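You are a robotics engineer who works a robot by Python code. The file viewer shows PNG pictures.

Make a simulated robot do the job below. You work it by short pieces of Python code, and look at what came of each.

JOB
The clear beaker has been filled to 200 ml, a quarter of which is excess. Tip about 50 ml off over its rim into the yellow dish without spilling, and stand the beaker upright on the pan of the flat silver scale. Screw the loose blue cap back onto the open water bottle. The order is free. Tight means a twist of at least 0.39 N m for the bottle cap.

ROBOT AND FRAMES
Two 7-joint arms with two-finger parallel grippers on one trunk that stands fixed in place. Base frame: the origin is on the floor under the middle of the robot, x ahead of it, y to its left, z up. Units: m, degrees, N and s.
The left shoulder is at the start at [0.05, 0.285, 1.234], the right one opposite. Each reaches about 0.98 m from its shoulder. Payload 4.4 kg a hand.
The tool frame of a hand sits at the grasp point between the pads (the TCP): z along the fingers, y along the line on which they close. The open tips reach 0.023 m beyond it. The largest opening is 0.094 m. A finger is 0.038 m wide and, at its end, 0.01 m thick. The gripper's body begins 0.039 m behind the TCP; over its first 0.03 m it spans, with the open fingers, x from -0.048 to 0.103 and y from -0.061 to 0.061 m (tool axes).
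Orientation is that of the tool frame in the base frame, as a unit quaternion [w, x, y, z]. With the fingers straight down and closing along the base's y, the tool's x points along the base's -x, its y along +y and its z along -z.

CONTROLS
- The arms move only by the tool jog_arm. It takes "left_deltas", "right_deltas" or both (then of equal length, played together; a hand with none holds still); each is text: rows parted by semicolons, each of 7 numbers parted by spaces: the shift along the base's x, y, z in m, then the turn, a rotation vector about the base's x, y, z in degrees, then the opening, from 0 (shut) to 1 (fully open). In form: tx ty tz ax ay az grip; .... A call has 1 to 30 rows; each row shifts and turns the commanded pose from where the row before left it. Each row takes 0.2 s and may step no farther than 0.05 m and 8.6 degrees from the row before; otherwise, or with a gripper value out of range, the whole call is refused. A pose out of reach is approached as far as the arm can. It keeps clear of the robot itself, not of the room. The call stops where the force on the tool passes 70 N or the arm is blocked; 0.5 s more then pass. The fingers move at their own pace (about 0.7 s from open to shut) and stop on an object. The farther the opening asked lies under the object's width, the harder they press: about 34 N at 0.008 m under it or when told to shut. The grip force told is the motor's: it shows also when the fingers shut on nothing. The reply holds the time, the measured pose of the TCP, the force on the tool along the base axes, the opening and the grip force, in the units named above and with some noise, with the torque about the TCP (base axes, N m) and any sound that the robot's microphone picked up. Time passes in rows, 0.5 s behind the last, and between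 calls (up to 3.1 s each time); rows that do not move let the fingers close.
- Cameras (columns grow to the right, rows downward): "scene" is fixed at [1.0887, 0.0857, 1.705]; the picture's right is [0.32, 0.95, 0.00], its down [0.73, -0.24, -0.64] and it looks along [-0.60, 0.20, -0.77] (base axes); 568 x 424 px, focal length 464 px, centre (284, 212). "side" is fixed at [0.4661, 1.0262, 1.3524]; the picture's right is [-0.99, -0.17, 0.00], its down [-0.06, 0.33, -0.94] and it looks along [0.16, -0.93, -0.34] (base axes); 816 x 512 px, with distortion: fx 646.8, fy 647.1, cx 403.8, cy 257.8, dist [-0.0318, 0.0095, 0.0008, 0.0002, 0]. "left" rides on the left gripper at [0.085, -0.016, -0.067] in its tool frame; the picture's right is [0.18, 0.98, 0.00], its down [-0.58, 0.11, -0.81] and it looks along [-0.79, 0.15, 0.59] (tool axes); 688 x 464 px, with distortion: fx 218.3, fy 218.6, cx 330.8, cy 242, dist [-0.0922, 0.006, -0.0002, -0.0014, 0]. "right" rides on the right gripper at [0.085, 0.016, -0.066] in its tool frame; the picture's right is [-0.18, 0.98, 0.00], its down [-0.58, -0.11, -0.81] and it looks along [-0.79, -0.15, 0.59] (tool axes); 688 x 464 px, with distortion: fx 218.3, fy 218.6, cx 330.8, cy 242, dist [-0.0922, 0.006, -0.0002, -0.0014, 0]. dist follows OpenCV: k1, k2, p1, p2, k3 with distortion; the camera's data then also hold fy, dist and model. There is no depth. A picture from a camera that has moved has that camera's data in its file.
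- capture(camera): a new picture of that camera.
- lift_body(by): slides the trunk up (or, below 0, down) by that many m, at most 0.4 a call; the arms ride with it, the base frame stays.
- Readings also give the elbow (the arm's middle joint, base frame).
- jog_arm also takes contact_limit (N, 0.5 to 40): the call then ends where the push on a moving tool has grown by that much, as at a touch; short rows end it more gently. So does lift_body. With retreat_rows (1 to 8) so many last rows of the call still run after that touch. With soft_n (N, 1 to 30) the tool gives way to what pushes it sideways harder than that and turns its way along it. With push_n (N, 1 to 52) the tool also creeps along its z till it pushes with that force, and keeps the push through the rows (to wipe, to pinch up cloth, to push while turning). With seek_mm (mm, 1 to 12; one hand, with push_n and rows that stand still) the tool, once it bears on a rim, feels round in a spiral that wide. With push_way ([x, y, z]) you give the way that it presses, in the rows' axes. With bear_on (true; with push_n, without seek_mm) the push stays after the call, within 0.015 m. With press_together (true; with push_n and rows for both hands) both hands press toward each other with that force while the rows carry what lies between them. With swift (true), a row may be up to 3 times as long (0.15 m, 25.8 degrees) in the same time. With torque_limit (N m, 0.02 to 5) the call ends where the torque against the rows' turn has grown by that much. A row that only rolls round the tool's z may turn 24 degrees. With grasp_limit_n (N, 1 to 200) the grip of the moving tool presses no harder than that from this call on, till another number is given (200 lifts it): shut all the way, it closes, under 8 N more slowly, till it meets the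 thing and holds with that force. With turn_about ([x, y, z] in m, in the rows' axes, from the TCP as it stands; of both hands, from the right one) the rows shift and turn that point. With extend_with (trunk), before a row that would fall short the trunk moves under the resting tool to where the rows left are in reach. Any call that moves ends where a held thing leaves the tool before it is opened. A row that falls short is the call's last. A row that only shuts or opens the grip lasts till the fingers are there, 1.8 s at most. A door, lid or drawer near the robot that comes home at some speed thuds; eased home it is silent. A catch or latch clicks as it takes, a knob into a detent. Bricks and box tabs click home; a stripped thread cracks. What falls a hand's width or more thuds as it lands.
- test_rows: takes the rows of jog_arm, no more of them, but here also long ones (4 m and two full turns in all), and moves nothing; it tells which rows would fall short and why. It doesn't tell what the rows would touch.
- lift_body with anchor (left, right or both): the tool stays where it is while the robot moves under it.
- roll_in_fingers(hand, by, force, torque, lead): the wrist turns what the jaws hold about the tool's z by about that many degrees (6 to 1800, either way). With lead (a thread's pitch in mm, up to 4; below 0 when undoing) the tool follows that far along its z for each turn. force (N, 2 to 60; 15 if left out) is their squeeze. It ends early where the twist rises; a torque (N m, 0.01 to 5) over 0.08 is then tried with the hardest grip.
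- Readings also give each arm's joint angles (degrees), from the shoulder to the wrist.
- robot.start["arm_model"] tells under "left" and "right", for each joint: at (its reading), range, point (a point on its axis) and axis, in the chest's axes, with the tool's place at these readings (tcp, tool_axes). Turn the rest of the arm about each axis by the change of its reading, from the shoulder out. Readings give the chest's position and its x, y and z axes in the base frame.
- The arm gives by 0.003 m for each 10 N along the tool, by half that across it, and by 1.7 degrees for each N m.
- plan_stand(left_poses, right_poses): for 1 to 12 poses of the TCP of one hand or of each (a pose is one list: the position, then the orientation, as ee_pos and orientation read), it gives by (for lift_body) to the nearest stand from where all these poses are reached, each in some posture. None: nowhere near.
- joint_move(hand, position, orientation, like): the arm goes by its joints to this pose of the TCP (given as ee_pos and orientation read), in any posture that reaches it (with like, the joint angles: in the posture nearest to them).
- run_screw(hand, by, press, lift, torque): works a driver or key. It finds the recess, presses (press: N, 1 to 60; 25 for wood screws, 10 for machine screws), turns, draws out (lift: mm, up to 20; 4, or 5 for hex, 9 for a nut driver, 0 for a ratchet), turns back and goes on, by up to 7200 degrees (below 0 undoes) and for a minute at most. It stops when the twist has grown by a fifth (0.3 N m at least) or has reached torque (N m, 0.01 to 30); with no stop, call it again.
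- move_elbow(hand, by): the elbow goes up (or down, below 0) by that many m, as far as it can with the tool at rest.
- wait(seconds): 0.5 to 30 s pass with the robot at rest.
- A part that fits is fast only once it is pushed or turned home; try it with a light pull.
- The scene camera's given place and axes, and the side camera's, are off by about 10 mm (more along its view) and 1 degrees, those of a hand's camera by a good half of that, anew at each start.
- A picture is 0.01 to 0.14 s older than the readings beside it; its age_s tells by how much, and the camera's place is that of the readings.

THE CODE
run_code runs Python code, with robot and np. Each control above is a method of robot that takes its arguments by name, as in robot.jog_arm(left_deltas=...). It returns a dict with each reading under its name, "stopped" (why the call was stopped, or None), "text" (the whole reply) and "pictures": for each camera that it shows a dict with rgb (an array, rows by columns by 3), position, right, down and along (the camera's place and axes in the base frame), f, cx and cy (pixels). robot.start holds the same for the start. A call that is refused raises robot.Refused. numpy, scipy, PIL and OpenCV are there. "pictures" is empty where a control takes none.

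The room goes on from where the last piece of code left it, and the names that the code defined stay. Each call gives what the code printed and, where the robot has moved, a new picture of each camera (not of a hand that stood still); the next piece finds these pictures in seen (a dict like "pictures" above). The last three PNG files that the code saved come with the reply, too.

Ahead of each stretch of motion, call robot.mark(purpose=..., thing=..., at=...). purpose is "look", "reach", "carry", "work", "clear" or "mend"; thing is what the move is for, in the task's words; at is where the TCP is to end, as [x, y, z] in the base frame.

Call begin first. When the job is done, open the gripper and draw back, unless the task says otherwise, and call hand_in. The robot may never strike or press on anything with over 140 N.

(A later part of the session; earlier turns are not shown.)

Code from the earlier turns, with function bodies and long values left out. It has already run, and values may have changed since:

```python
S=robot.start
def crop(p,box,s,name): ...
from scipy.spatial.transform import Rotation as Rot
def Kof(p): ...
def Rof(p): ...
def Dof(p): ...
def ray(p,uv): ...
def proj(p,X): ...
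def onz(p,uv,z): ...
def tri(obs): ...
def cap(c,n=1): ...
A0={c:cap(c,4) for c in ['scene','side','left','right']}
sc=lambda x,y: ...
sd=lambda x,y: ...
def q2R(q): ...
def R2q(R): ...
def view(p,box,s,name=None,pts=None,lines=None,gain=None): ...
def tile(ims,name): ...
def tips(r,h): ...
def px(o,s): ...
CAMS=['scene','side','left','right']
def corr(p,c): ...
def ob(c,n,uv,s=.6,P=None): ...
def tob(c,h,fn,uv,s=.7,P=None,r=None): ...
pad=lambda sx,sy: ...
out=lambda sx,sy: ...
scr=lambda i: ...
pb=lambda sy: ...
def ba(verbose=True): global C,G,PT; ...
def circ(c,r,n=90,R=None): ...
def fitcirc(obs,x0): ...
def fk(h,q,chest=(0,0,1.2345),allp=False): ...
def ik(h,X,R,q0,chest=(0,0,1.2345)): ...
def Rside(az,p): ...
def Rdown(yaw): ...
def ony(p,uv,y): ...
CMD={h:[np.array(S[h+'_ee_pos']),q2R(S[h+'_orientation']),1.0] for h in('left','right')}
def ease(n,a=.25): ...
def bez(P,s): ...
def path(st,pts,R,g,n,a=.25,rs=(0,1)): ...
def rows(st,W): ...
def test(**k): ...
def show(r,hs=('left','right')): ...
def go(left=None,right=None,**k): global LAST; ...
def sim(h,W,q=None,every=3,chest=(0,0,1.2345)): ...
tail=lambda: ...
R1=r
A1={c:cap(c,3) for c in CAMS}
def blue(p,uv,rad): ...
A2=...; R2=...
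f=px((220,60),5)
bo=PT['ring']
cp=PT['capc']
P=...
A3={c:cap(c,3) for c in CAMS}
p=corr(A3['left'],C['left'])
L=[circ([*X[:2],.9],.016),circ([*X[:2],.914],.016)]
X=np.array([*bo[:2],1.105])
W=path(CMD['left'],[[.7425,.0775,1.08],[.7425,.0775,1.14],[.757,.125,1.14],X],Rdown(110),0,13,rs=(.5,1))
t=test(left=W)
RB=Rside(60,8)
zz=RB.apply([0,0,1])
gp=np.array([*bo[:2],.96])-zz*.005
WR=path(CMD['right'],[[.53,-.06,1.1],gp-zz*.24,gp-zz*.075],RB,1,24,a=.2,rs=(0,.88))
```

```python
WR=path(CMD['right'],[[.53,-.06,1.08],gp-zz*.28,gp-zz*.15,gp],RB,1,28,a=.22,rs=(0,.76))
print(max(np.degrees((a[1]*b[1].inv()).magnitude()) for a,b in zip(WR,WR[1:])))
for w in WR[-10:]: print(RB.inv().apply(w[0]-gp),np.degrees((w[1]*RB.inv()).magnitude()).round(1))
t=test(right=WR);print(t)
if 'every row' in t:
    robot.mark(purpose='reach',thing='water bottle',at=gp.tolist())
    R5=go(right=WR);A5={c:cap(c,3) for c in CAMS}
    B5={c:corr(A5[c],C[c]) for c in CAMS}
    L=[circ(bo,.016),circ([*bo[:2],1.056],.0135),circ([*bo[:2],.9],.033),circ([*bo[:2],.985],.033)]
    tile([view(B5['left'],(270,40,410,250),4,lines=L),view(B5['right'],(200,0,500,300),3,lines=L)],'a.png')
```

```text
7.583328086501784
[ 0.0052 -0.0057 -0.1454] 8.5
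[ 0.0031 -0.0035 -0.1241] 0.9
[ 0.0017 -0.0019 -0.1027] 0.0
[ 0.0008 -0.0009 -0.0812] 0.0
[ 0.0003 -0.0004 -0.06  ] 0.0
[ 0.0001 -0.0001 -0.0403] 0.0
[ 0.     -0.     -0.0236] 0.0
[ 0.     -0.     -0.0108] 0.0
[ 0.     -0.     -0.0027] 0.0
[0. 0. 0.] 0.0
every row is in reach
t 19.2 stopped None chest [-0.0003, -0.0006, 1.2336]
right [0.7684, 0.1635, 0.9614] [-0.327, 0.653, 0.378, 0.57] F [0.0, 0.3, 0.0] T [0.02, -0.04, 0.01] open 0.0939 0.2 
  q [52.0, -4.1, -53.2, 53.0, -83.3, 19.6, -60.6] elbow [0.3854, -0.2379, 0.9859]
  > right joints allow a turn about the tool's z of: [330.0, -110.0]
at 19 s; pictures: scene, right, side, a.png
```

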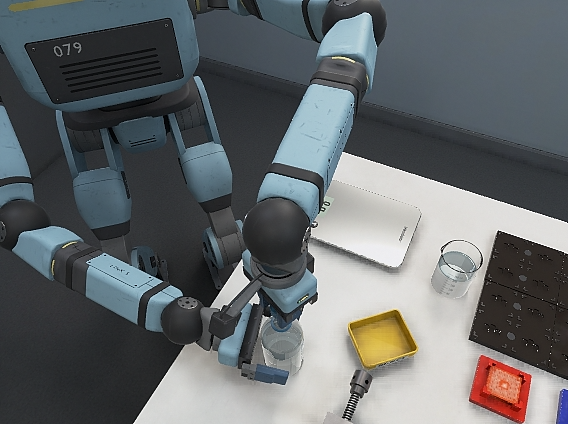

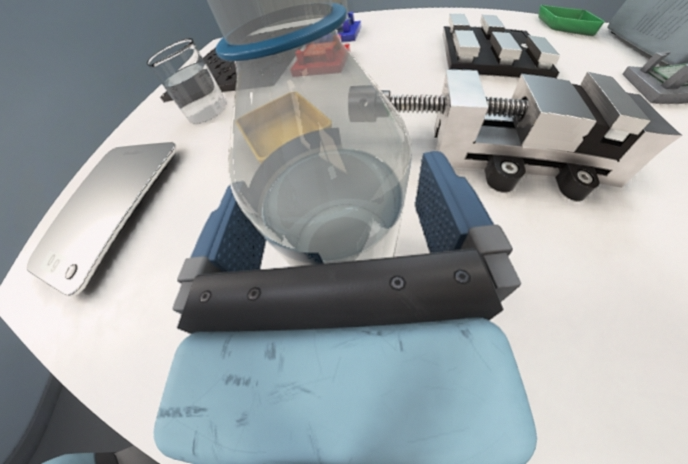

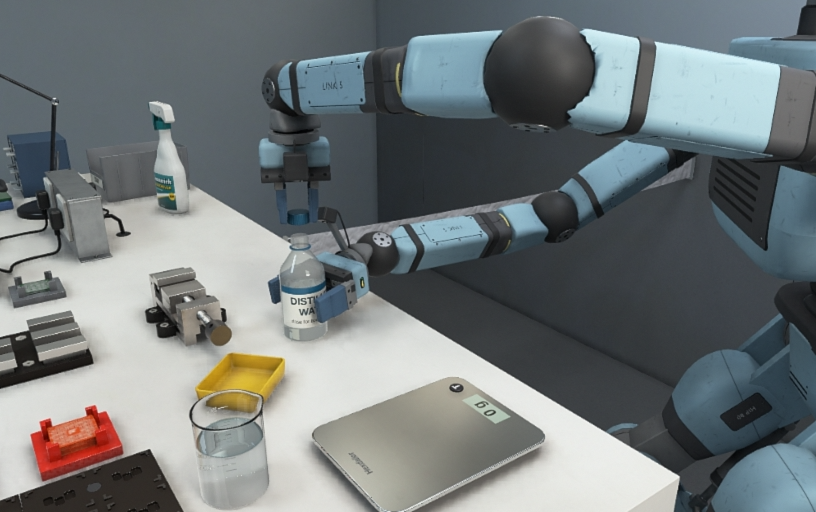

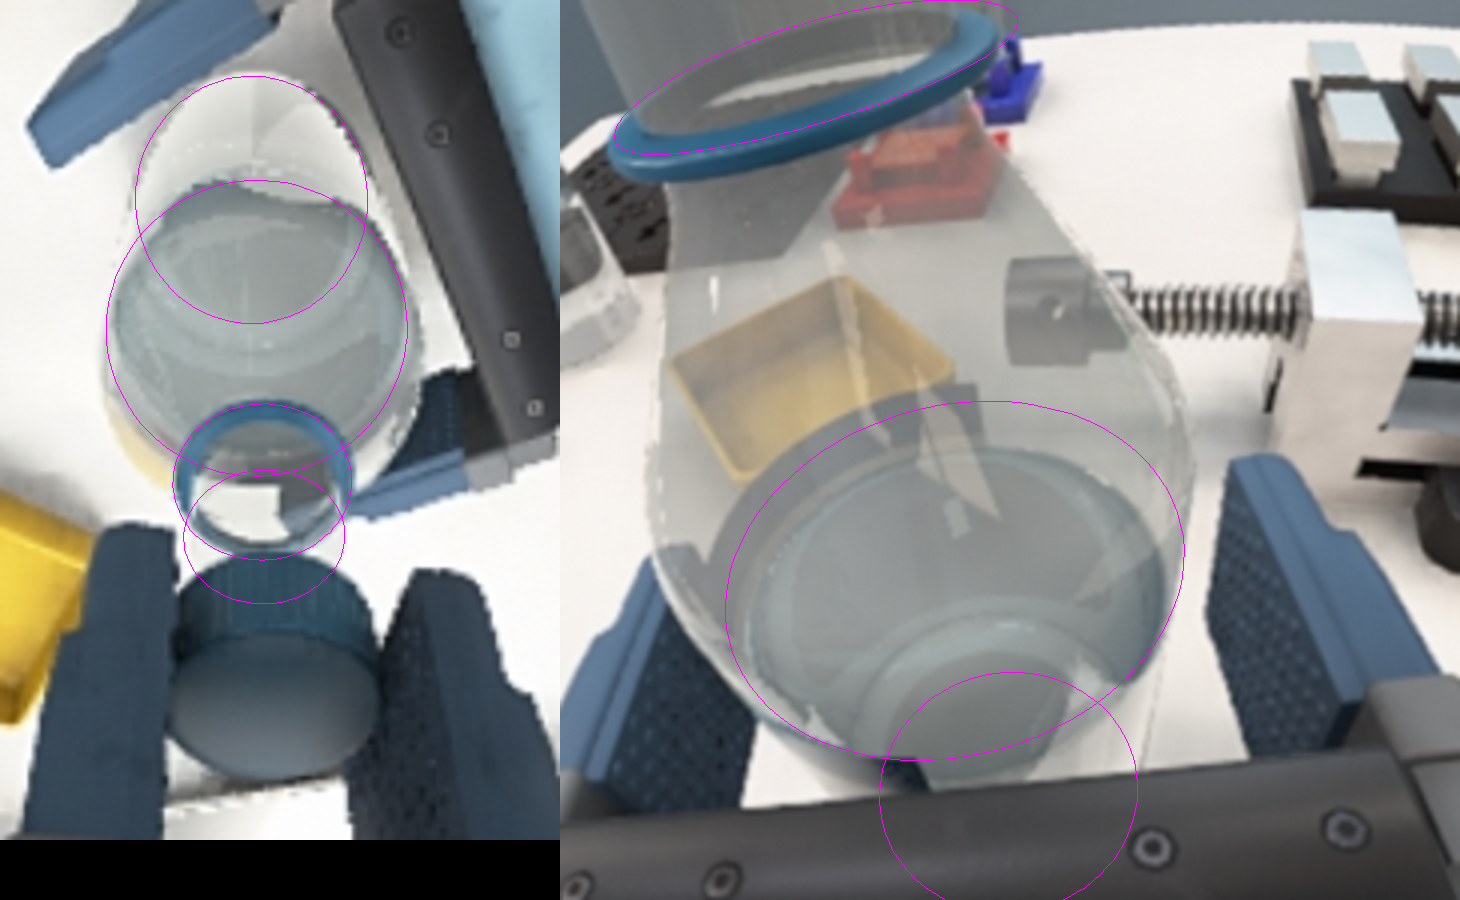

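```python
robot.mark(purpose='reach',thing='water bottle',at=gp.tolist())
R6=go(right=[[gp,RB,0.]],grasp_limit_n=22);A6={c:cap(c,3) for c in CAMS}
B6={c:corr(A6[c],C[c]) for c in CAMS}
show(R6,['left'])
cb=np.array(R6['left_ee_pos'])+q2R(R6['left_orientation']).apply([0,0,.0255])
L=[circ(bo,.016),circ([*bo[:2],1.056],.0135),circ(cb,.016),circ(cb+[0,0,.014],.016)]
tile([view(B6['left'],(295,125,385,245),7,lines=L),view(B6['side'],(270,195,350,265),12,lines=L)],'a.png')
```

```text
t 20.8 stopped None chest [-0.0003, -0.0006, 1.2336]
right [0.7683, 0.1635, 0.9613] [-0.327, 0.653, 0.378, 0.569] F [-0.3, 0.1, -0.6] T [0.03, -0.01, 0.0] open 0.0668 20.3 
  q [52.0, -4.1, -53.2, 53.0, -83.3, 19.6, -60.6] elbow [0.3854, -0.2379, 0.9859]
  > right joints allow a turn about the tool's z of: [330.0, -110.0]
t 20.8 stopped None chest [-0.0003, -0.0006, 1.2336]
left [0.7702, 0.1681, 1.1054] [0.0, 0.819, -0.574, 0.001] F [0.1, 0.1, 0.6] T [0.01, -0.01, -0.01] open 0.0305 34.1 
  q [101.0, 18.9, -107.0, 60.1, 105.7, -83.7, 148.8] elbow [0.4469, 0.4031, 1.3045]
  > right joints allow a turn about the tool's z of: [330.0, -110.0]
at 21 s; pictures: scene, right, side, a.png
```

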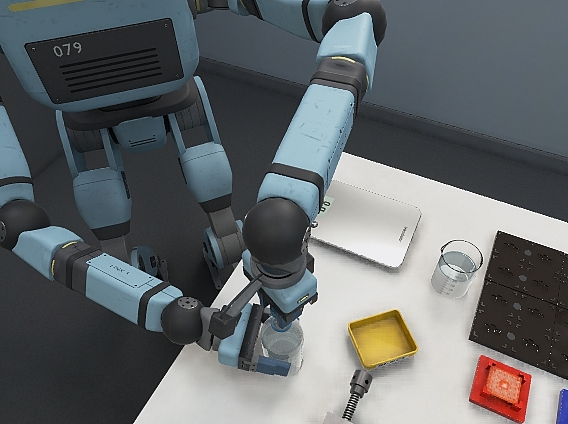

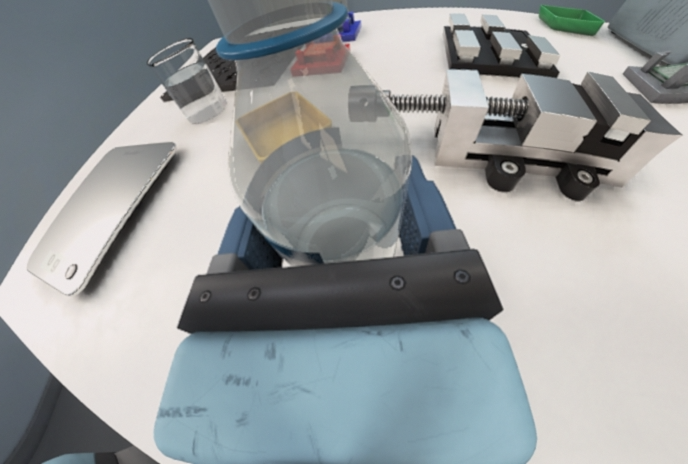

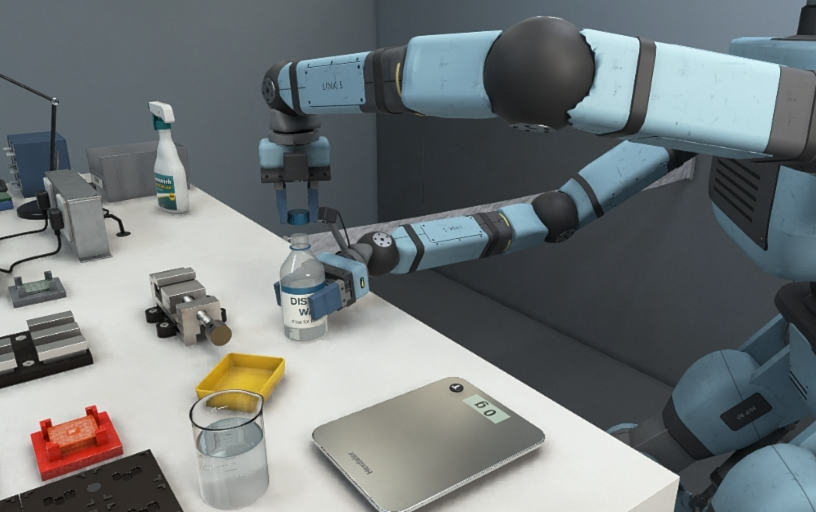

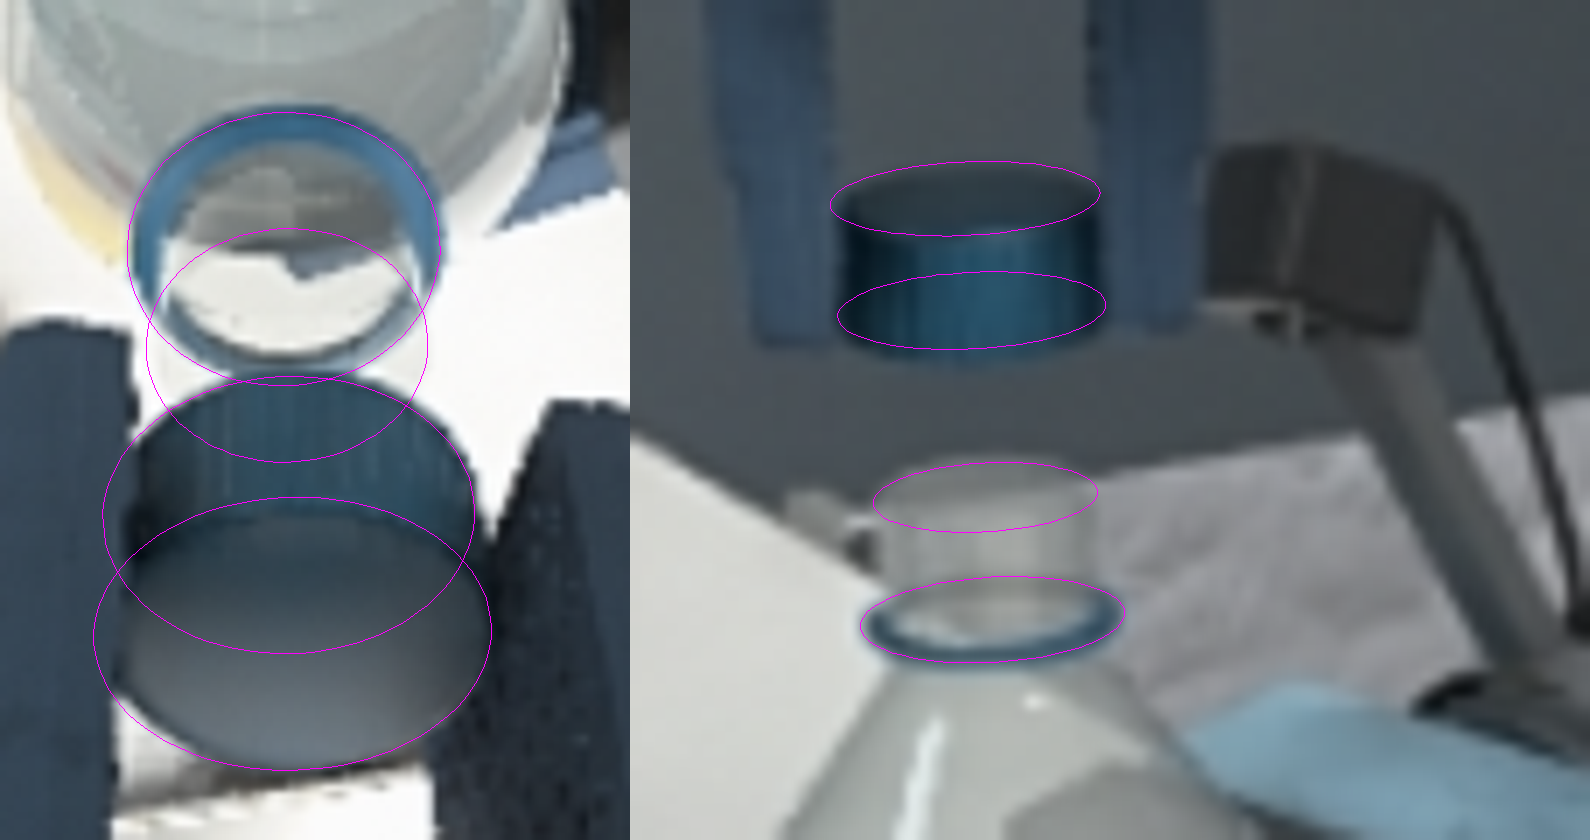

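```python
X=np.array([bo[0]-.0002,bo[1]-.0005,1.068])
robot.mark(purpose='carry',thing='blue cap',at=[X[0],X[1],1.072])
R7=go(left=path(CMD['left'],[X],None,0,10,a=.5),contact_limit=4);A7={c:cap(c,3) for c in CAMS}
B7={c:corr(A7[c],C[c]) for c in CAMS};show(R7,['right'])
tile([view(B7['left'],(295,145,385,245),7),view(B7['side'],(270,195,350,265),12)],'a.png')
```

```text
t 23.2 stopped stopped in row 9 (left hand): the force on the tool changed by as much as was asked; the commanded pose now lies on the row's line, as far along as the tool got chest [-0.0005, -0.0006, 1.2335]
left [0.7692, 0.1674, 1.0747] [-0.001, 0.819, -0.574, 0.002] F [0.4, 0.7, -0.3] T [-0.02, -0.03, 0.01] open 0.0305 33.5 
  q [98.6, 18.9, -107.0, 60.4, 104.1, -81.8, 149.2] elbow [0.4506, 0.4027, 1.2862]
  > left joints allow a turn about the tool's z of: [320.0, -20.0]
  > stopped in row 9 (left hand): the force on the tool changed by as much as was asked; the commanded pose now lies on the row's line, as far along as the tool got
t 23.2 stopped stopped in row 9 (left hand): the force on the tool changed by as much as was asked; the commanded pose now lies on the row's line, as far along as the tool got chest [-0.0005, -0.0006, 1.2335]
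right [0.7681, 0.1635, 0.9613] [-0.329, 0.652, 0.378, 0.57] F [-1.7, 0.9, -0.6] T [0.05, 0.01, -0.03] open 0.0668 20.7 
  q [51.9, -4.1, -53.2, 53.0, -83.2, 19.6, -60.7] elbow [0.3866, -0.2378, 0.9838]
  > left joints allow a turn about the tool's z of: [320.0, -20.0]
  > stopped in row 9 (left hand): the force on the tool changed by as much as was asked; the commanded pose now lies on the row's line, as far along as the tool got
at 23 s; pictures: scene, left, side, a.png
```

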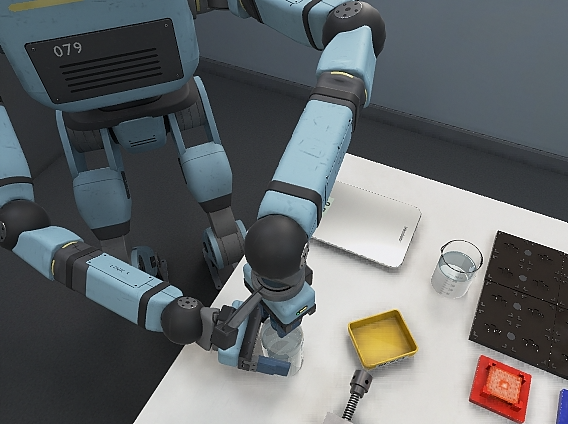

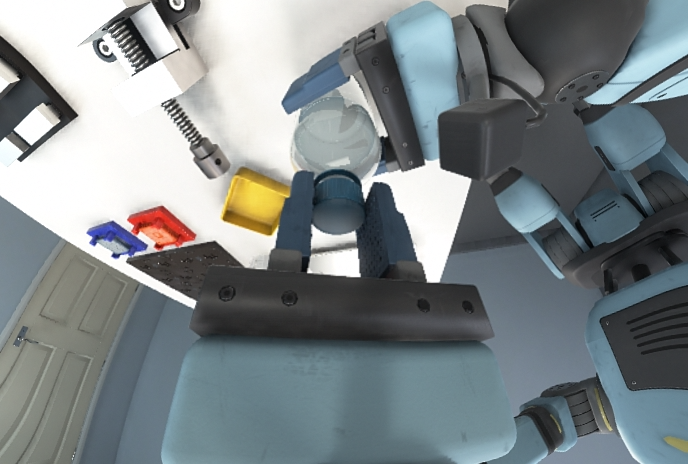

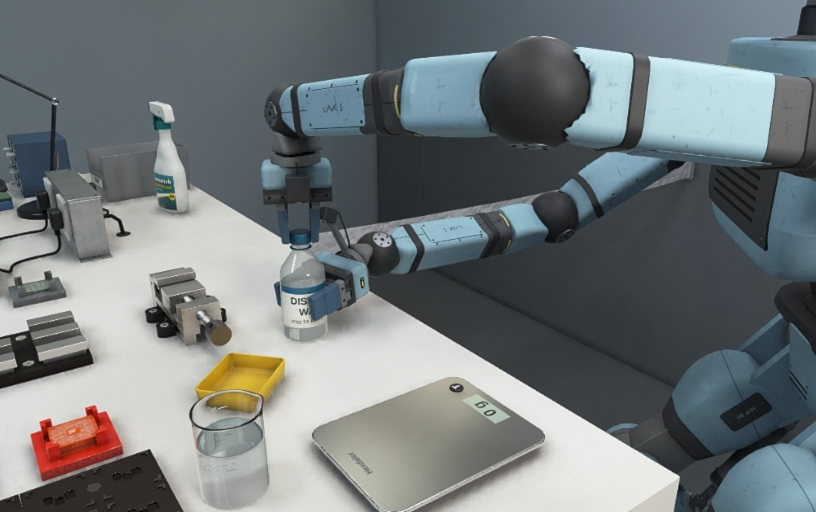

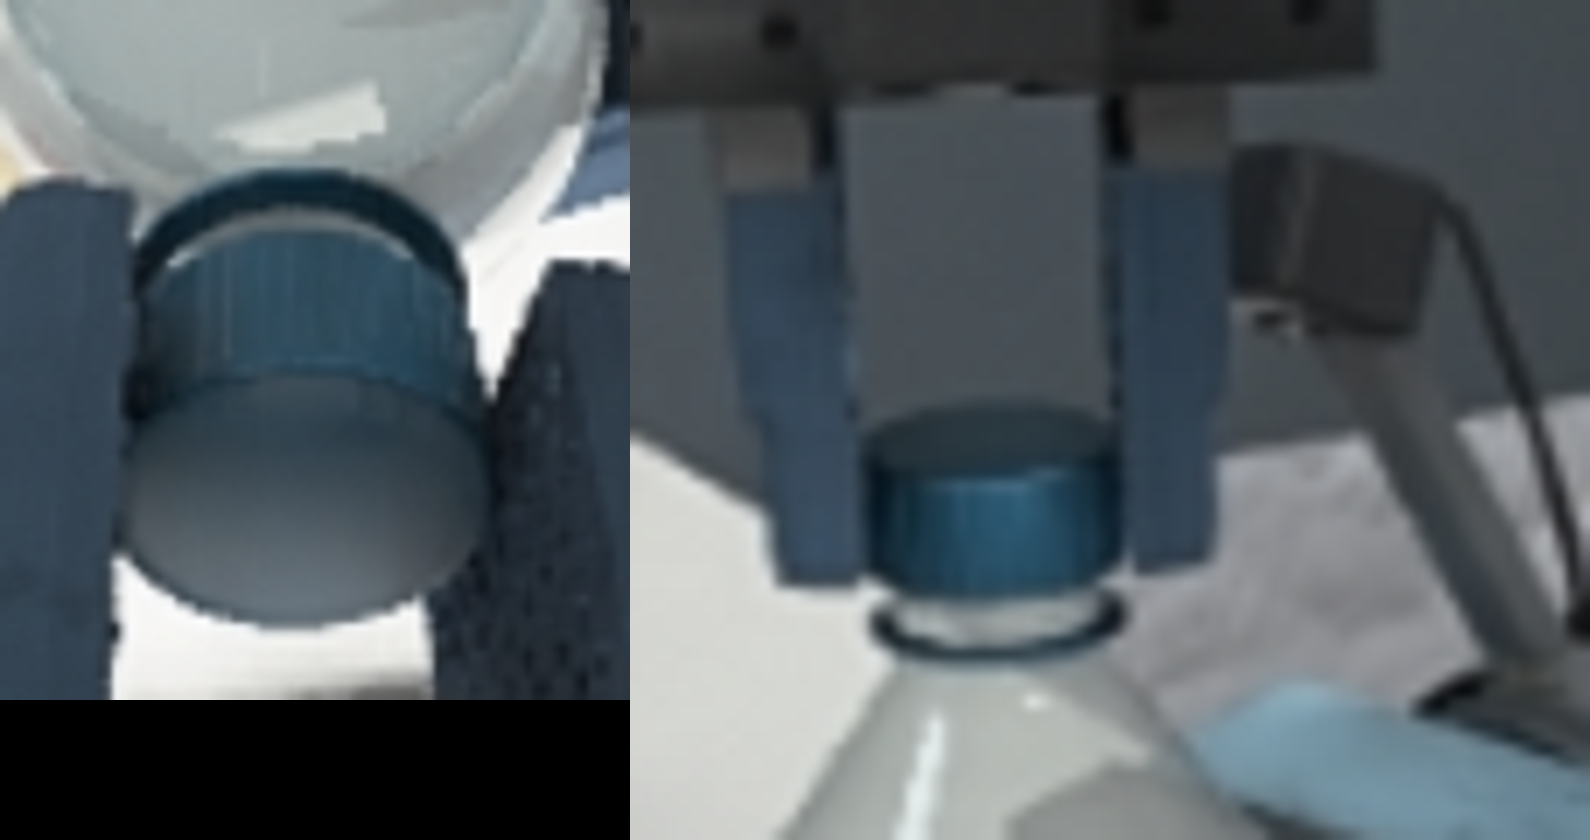

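```python
def turnrows(st,angs,g,dz=0):
    W=[];a=0
    for d in angs:
        a+=d;W.append([st[0]+[0,0,dz*a/360],Rot.from_euler('z',-a,degrees=True)*st[1],g])
    return W
robot.mark(purpose='work',thing='blue cap',at=[bo[0],bo[1],1.072])
R8=go(left=turnrows(CMD['left'],[5,10]+[12]*24+[8,4],0),push_n=4,torque_limit=.2,grasp_limit_n=16);A8={c:cap(c,3) for c in CAMS}
show(R8,['right'])
tile([view(A8['left'],(295,145,385,245),7),view(A8['side'],(270,195,350,265),12)],'a.png')
```

```text
t 28.4 stopped stopped in row 24 (left hand): the torque grew by the amount asked; the commanded pose is now the measured one chest [-0.0002, -0.0006, 1.2335]
left [0.7688, 0.1669, 1.0728] [-0.001, 0.948, 0.318, 0.002] F [-0.3, -0.1, 0.9] T [0.02, -0.01, -0.41] open 0.0307 16.7 
  q [89.1, 20.1, -88.1, 60.5, 88.2, -90.9, -102.5] elbow [0.4515, 0.4104, 1.2273]
  > left joints allow a turn about the tool's z of: [70.0, -270.0]
  > stopped in row 24 (left hand): the torque grew by the amount asked; the commanded pose is now the measured one
t 28.4 stopped stopped in row 24 (left hand): the torque grew by the amount asked; the commanded pose is now the measured one chest [-0.0002, -0.0006, 1.2335]
right [0.7658, 0.1637, 0.9622] [-0.33, 0.651, 0.379, 0.568] F [1.6, 0.2, 1.2] T [0.0, 0.09, 0.42] open 0.0668 20.5 
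  q [51.8, -4.1, -53.0, 53.1, -82.9, 20.1, -61.0] elbow [0.3866, -0.2378, 0.9838]
  > left joints allow a turn about the tool's z of: [70.0, -270.0]
  > stopped in row 24 (left hand): the torque grew by the amount asked; the commanded pose is now the measured one
at 28 s; pictures: scene, left, side, a.png
```

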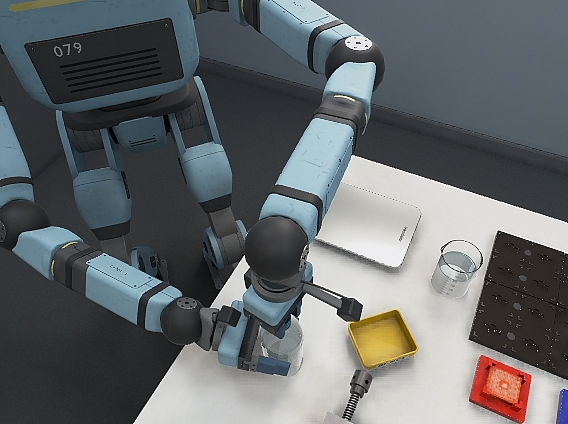

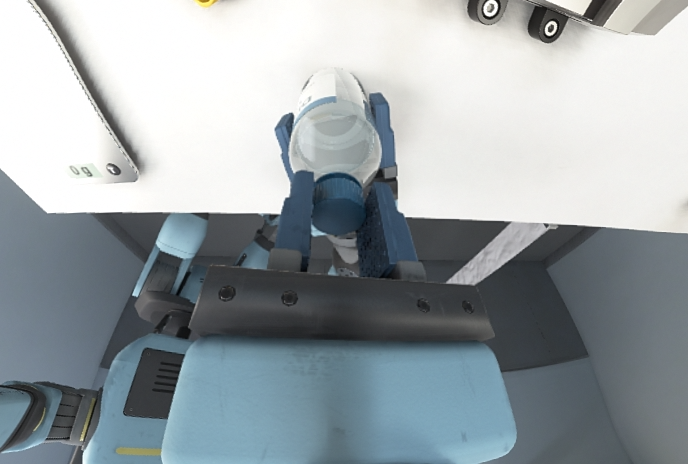

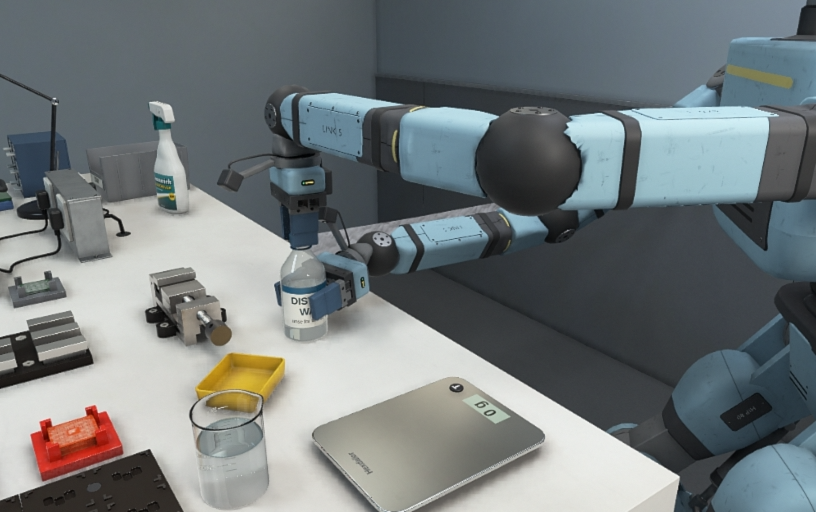

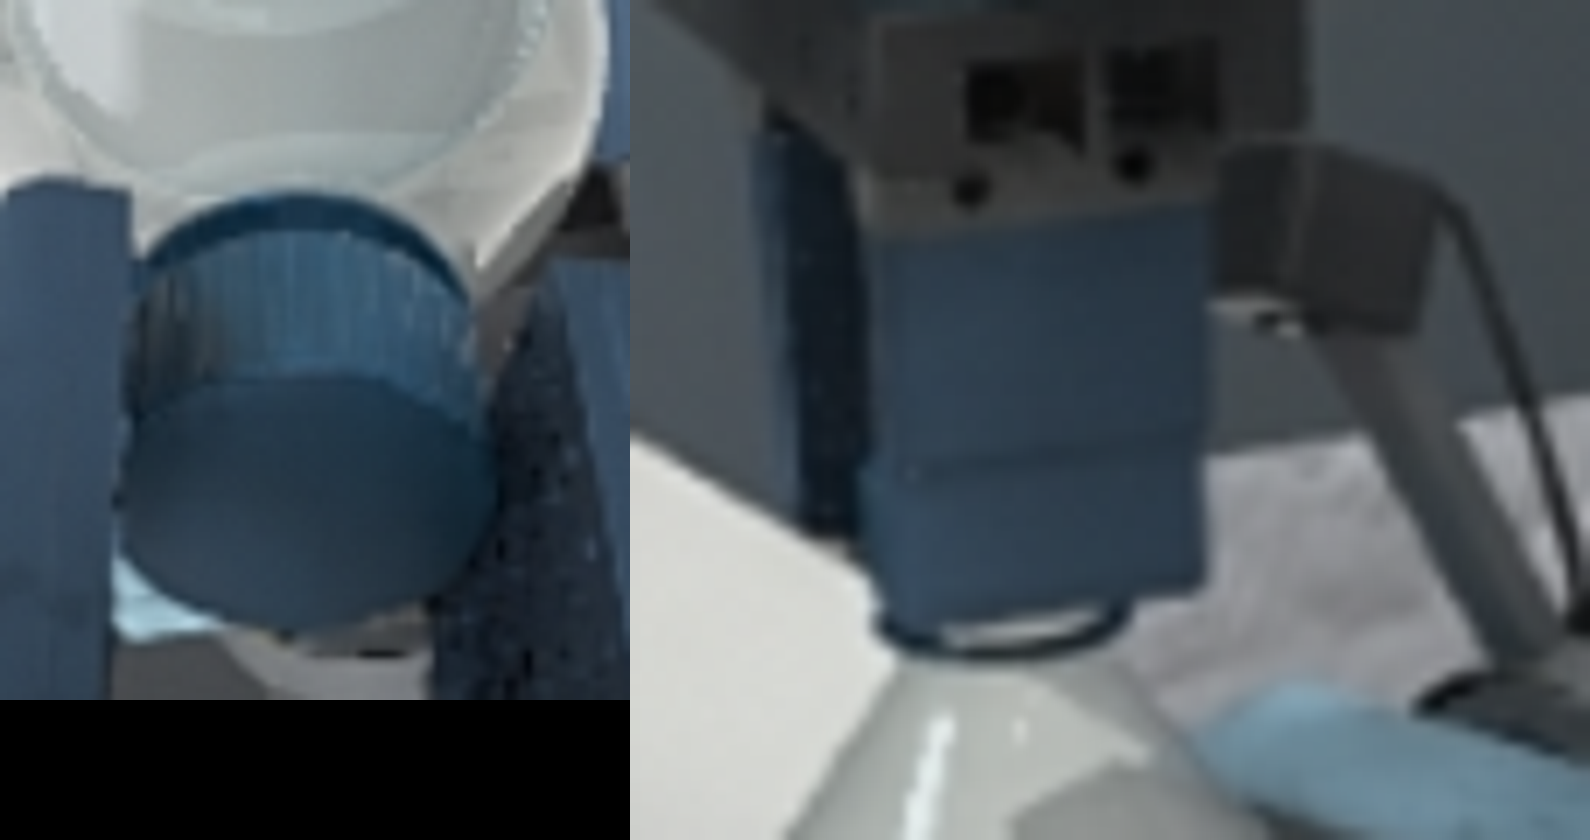

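```python
robot.mark(purpose='work',thing='blue cap',at=CMD['left'][0].tolist())
R9=go(left=turnrows(CMD['left'],[1]+[2]*10,0,dz=-.003),torque_limit=.13,grasp_limit_n=30);A9={c:cap(c,3) for c in CAMS}
show(R9,['right'])
print('turned',np.degrees((q2R(R9['left_orientation'])*q2R(R8['left_orientation']).inv()).as_rotvec()))
tile([view(A8['left'],(265,55,415,245),5),view(A9['left'],(265,55,415,245),5)],'a.png')
view(A9['right'],(170,0,420,100),5,'b.png')
```

```text
t 29.4 stopped stopped in row 4 (left hand): the torque grew by the amount asked; the commanded pose is now the measured one chest [-0.0002, -0.0007, 1.2335]
left [0.7691, 0.167, 1.0728] [-0.001, 0.953, 0.304, 0.003] F [-0.6, -0.3, -0.5] T [-0.04, 0.0, -0.06] open 0.0303 27.0 
  q [88.9, 20.1, -87.8, 60.5, 87.9, -90.9, -104.3] elbow [0.4517, 0.4092, 1.2254]
  > left joints allow a turn about the tool's z of: [60.0, -270.0]
  > stopped in row 4 (left hand): the torque grew by the amount asked; the commanded pose is now the measured one
t 29.4 stopped stopped in row 4 (left hand): the torque grew by the amount asked; the commanded pose is now the measured one chest [-0.0002, -0.0007, 1.2335]
right [0.7663, 0.1636, 0.9622] [-0.324, 0.655, 0.374, 0.571] F [0.4, -0.6, 0.1] T [-0.04, 0.05, 0.06] open 0.0668 20.2 
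  q [52.0, -3.8, -53.8, 53.4, -84.0, 18.8, -59.2] elbow [0.3863, -0.2434, 0.9837]
  > left joints allow a turn about the tool's z of: [60.0, -270.0]
  > stopped in row 4 (left hand): the torque grew by the amount asked; the commanded pose is now the measured one
turned [ 0.0391 -0.1059 -1.7028]
at 29 s; pictures: scene, side, a.png, b.png
```

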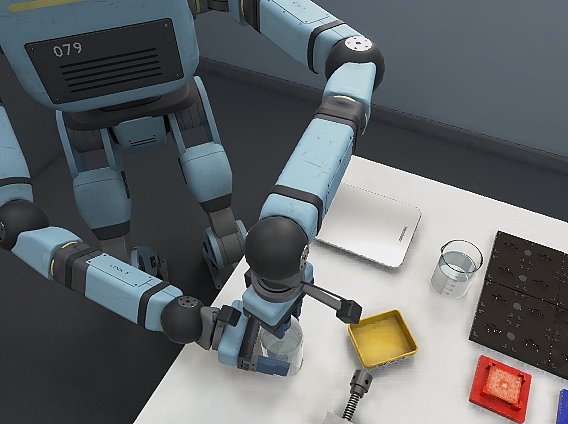

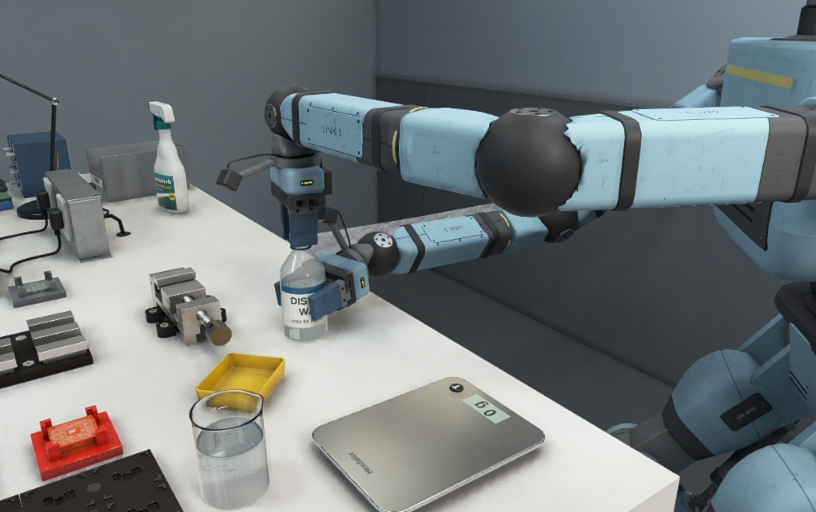

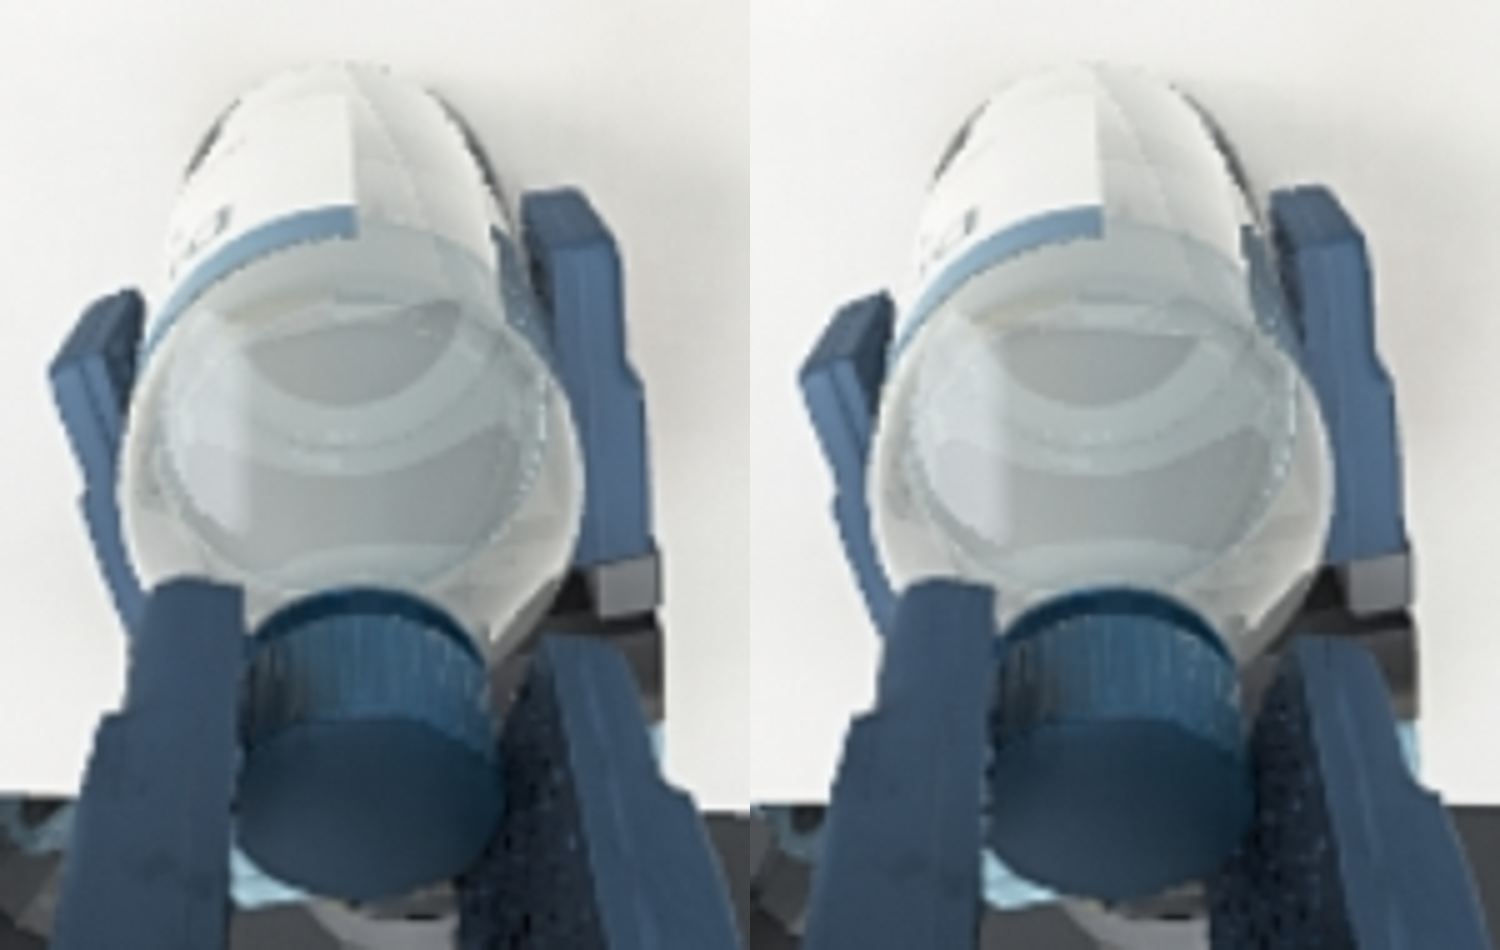

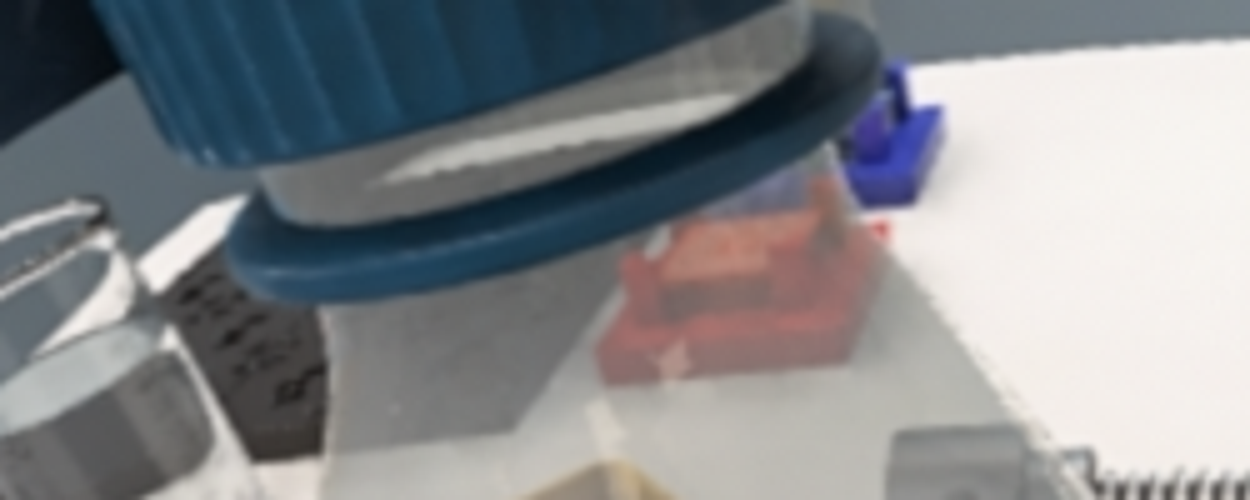

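```python
robot.mark(purpose='work',thing='blue cap',at=CMD['left'][0].tolist())
R10=go(left=turnrows(CMD['left'],[2]*22,0,dz=-.003),torque_limit=.46);A10={c:cap(c,3) for c in CAMS}
show(R10,['right'])
print('turned',np.degrees((q2R(R10['left_orientation'])*q2R(R8['left_orientation']).inv()).as_rotvec()))
tile([view(A8['left'],(265,55,415,245),5),view(A10['left'],(265,55,415,245),5)],'a.png')
view(A10['right'],(170,0,420,100),5,'b.png')
```

```text
t 30.6 stopped stopped in row 3 (left hand): the torque grew by the amount asked; the commanded pose is now the measured one chest [-0.0003, -0.0006, 1.2335]
left [0.7698, 0.1666, 1.0723] [0.001, 0.96, 0.281, 0.004] F [0.7, 0.3, -0.7] T [-0.02, 0.0, 0.03] open 0.0303 26.5 
  q [88.8, 20.1, -87.5, 60.5, 87.7, -90.9, -107.0] elbow [0.4513, 0.4095, 1.2248]
  > left joints allow a turn about the tool's z of: [60.0, -280.0]
  > stopped in row 3 (left hand): the torque grew by the amount asked; the commanded pose is now the measured one
t 30.6 stopped stopped in row 3 (left hand): the torque grew by the amount asked; the commanded pose is now the measured one chest [-0.0003, -0.0006, 1.2335]
right [0.7689, 0.1631, 0.962] [-0.32, 0.657, 0.37, 0.574] F [-0.4, -0.5, 0.7] T [-0.01, -0.01, 0.03] open 0.0668 20.2 
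  q [52.3, -3.5, -54.9, 53.8, -85.4, 17.2, -56.9] elbow [0.3839, -0.2424, 0.9883]
  > left joints allow a turn about the tool's z of: [60.0, -280.0]
  > stopped in row 3 (left hand): the torque grew by the amount asked; the commanded pose is now the measured one
turned [-0.1373 -0.2832 -4.4576]
at 31 s; pictures: scene, side, a.png, b.png
```

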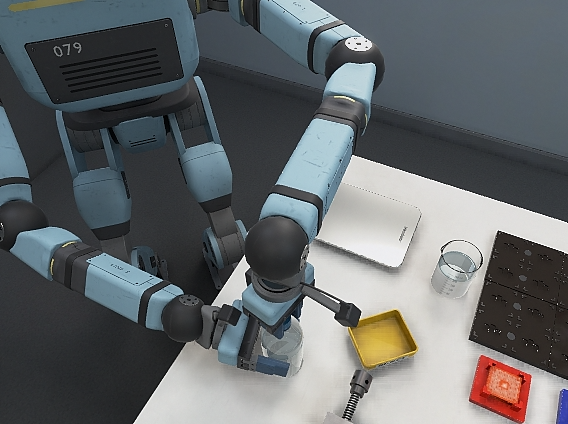

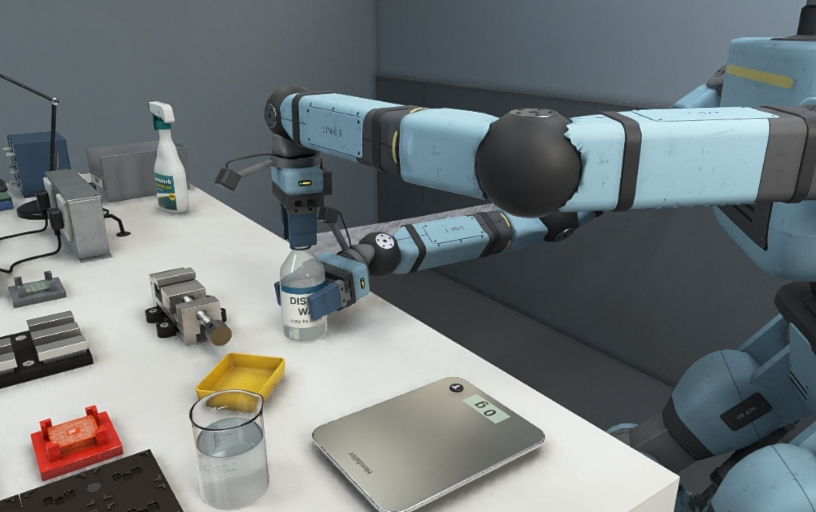

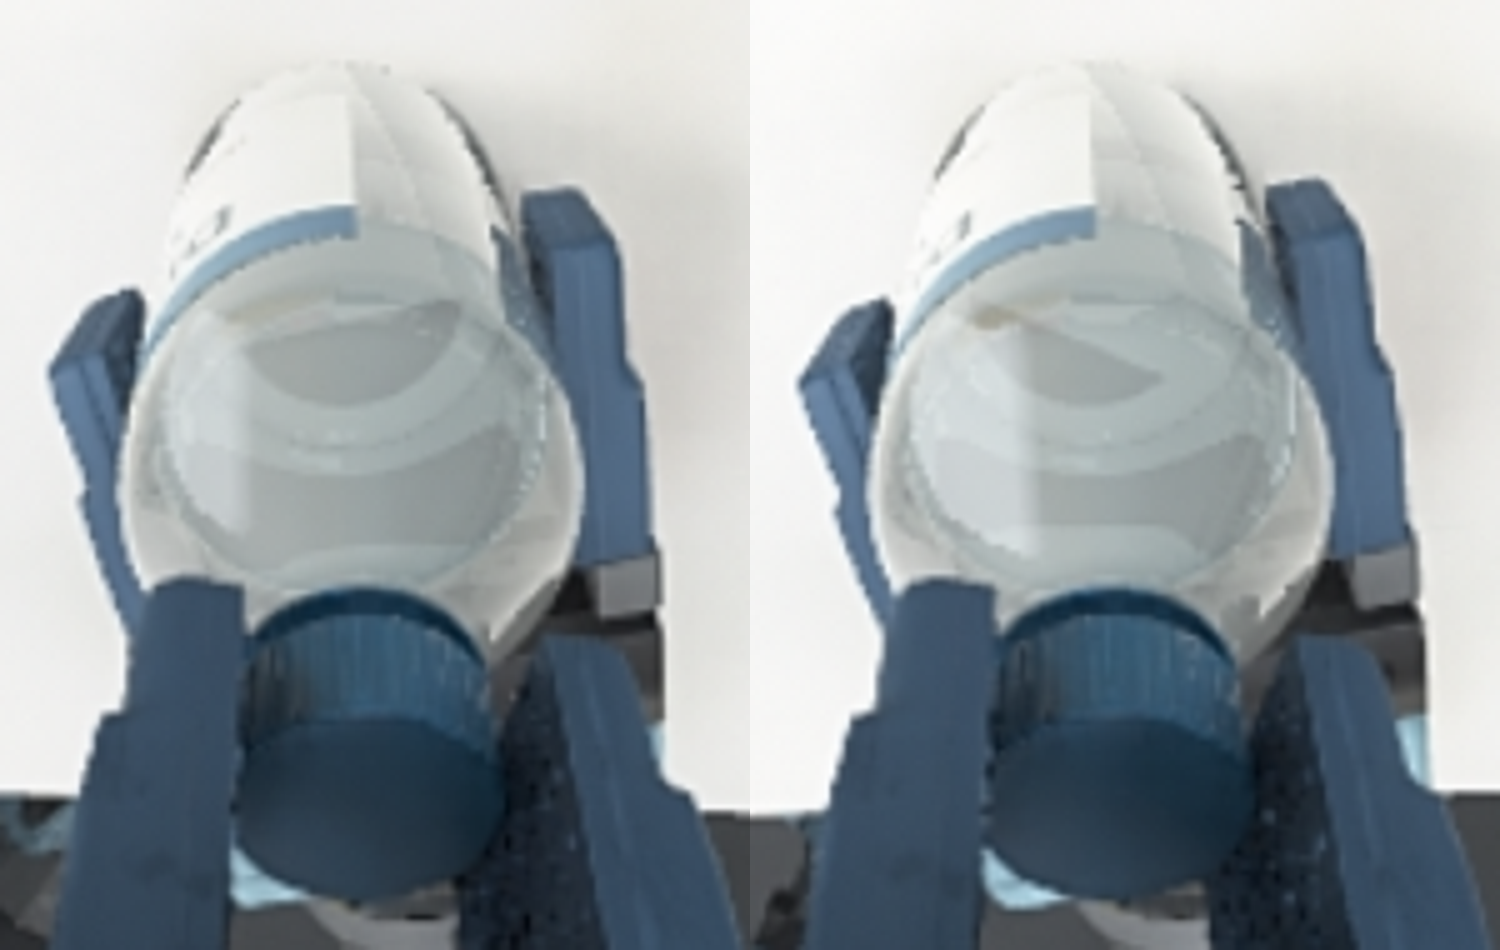

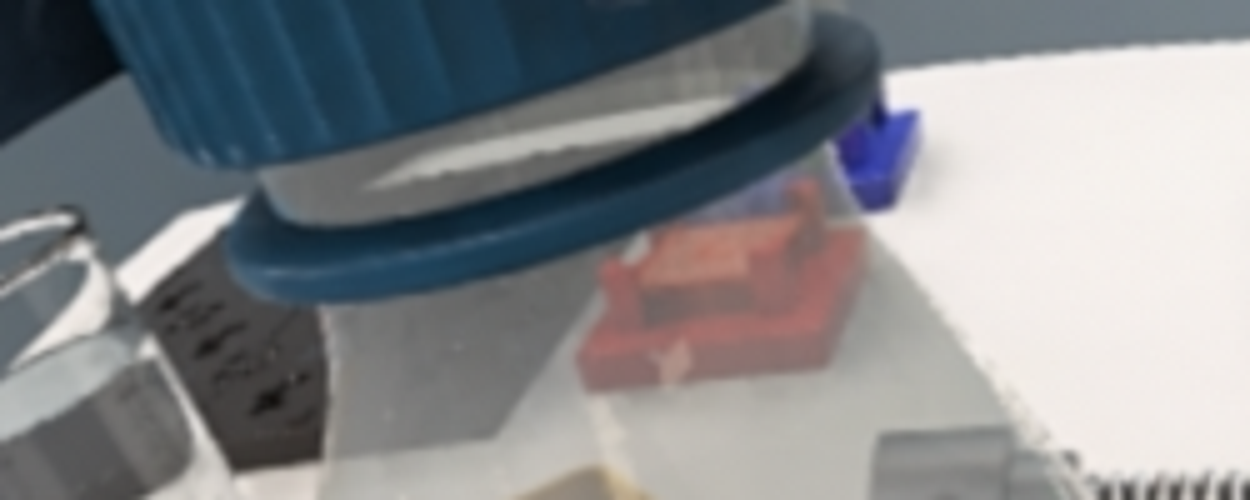

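```python
robot.mark(purpose='work',thing='blue cap',at=CMD['left'][0].tolist())
R11=go(left=turnrows(CMD['left'],[1.3,1.2,0,0,0],0))
show(R11,['right'])
for h in('left','right'): print('turned',np.degrees((q2R(R11[h+'_orientation'])*q2R(R10[h+'_orientation']).inv()).as_rotvec()))
```

```text
t 31.6 stopped None chest [-0.0005, -0.0006, 1.2335]
left [0.7701, 0.1667, 1.0724] [0.001, 0.963, 0.268, 0.005] F [1.5, -0.6, -0.5] T [-0.04, -0.05, 0.49] open 0.0303 26.2 
  q [88.7, 20.1, -87.4, 60.4, 87.6, -90.9, -108.6] elbow [0.4513, 0.4095, 1.2248]
  > left joints allow a turn about the tool's z of: [60.0, -280.0]
t 31.6 stopped None chest [-0.0005, -0.0006, 1.2335]
right [0.7694, 0.1632, 0.9621] [-0.315, 0.659, 0.365, 0.577] F [-2.1, -0.6, 1.3] T [-0.08, 0.03, -0.5] open 0.0668 20.5 
  q [52.5, -3.4, -55.8, 54.0, -86.6, 15.9, -54.9] elbow [0.3909, -0.2428, 0.9889]
  > left joints allow a turn about the tool's z of: [60.0, -280.0]
turned [ 0.0385 -0.1101 -1.5268]
turned [ 0.0063 -0.123  -0.9001]
at 32 s; pictures: scene, side
```

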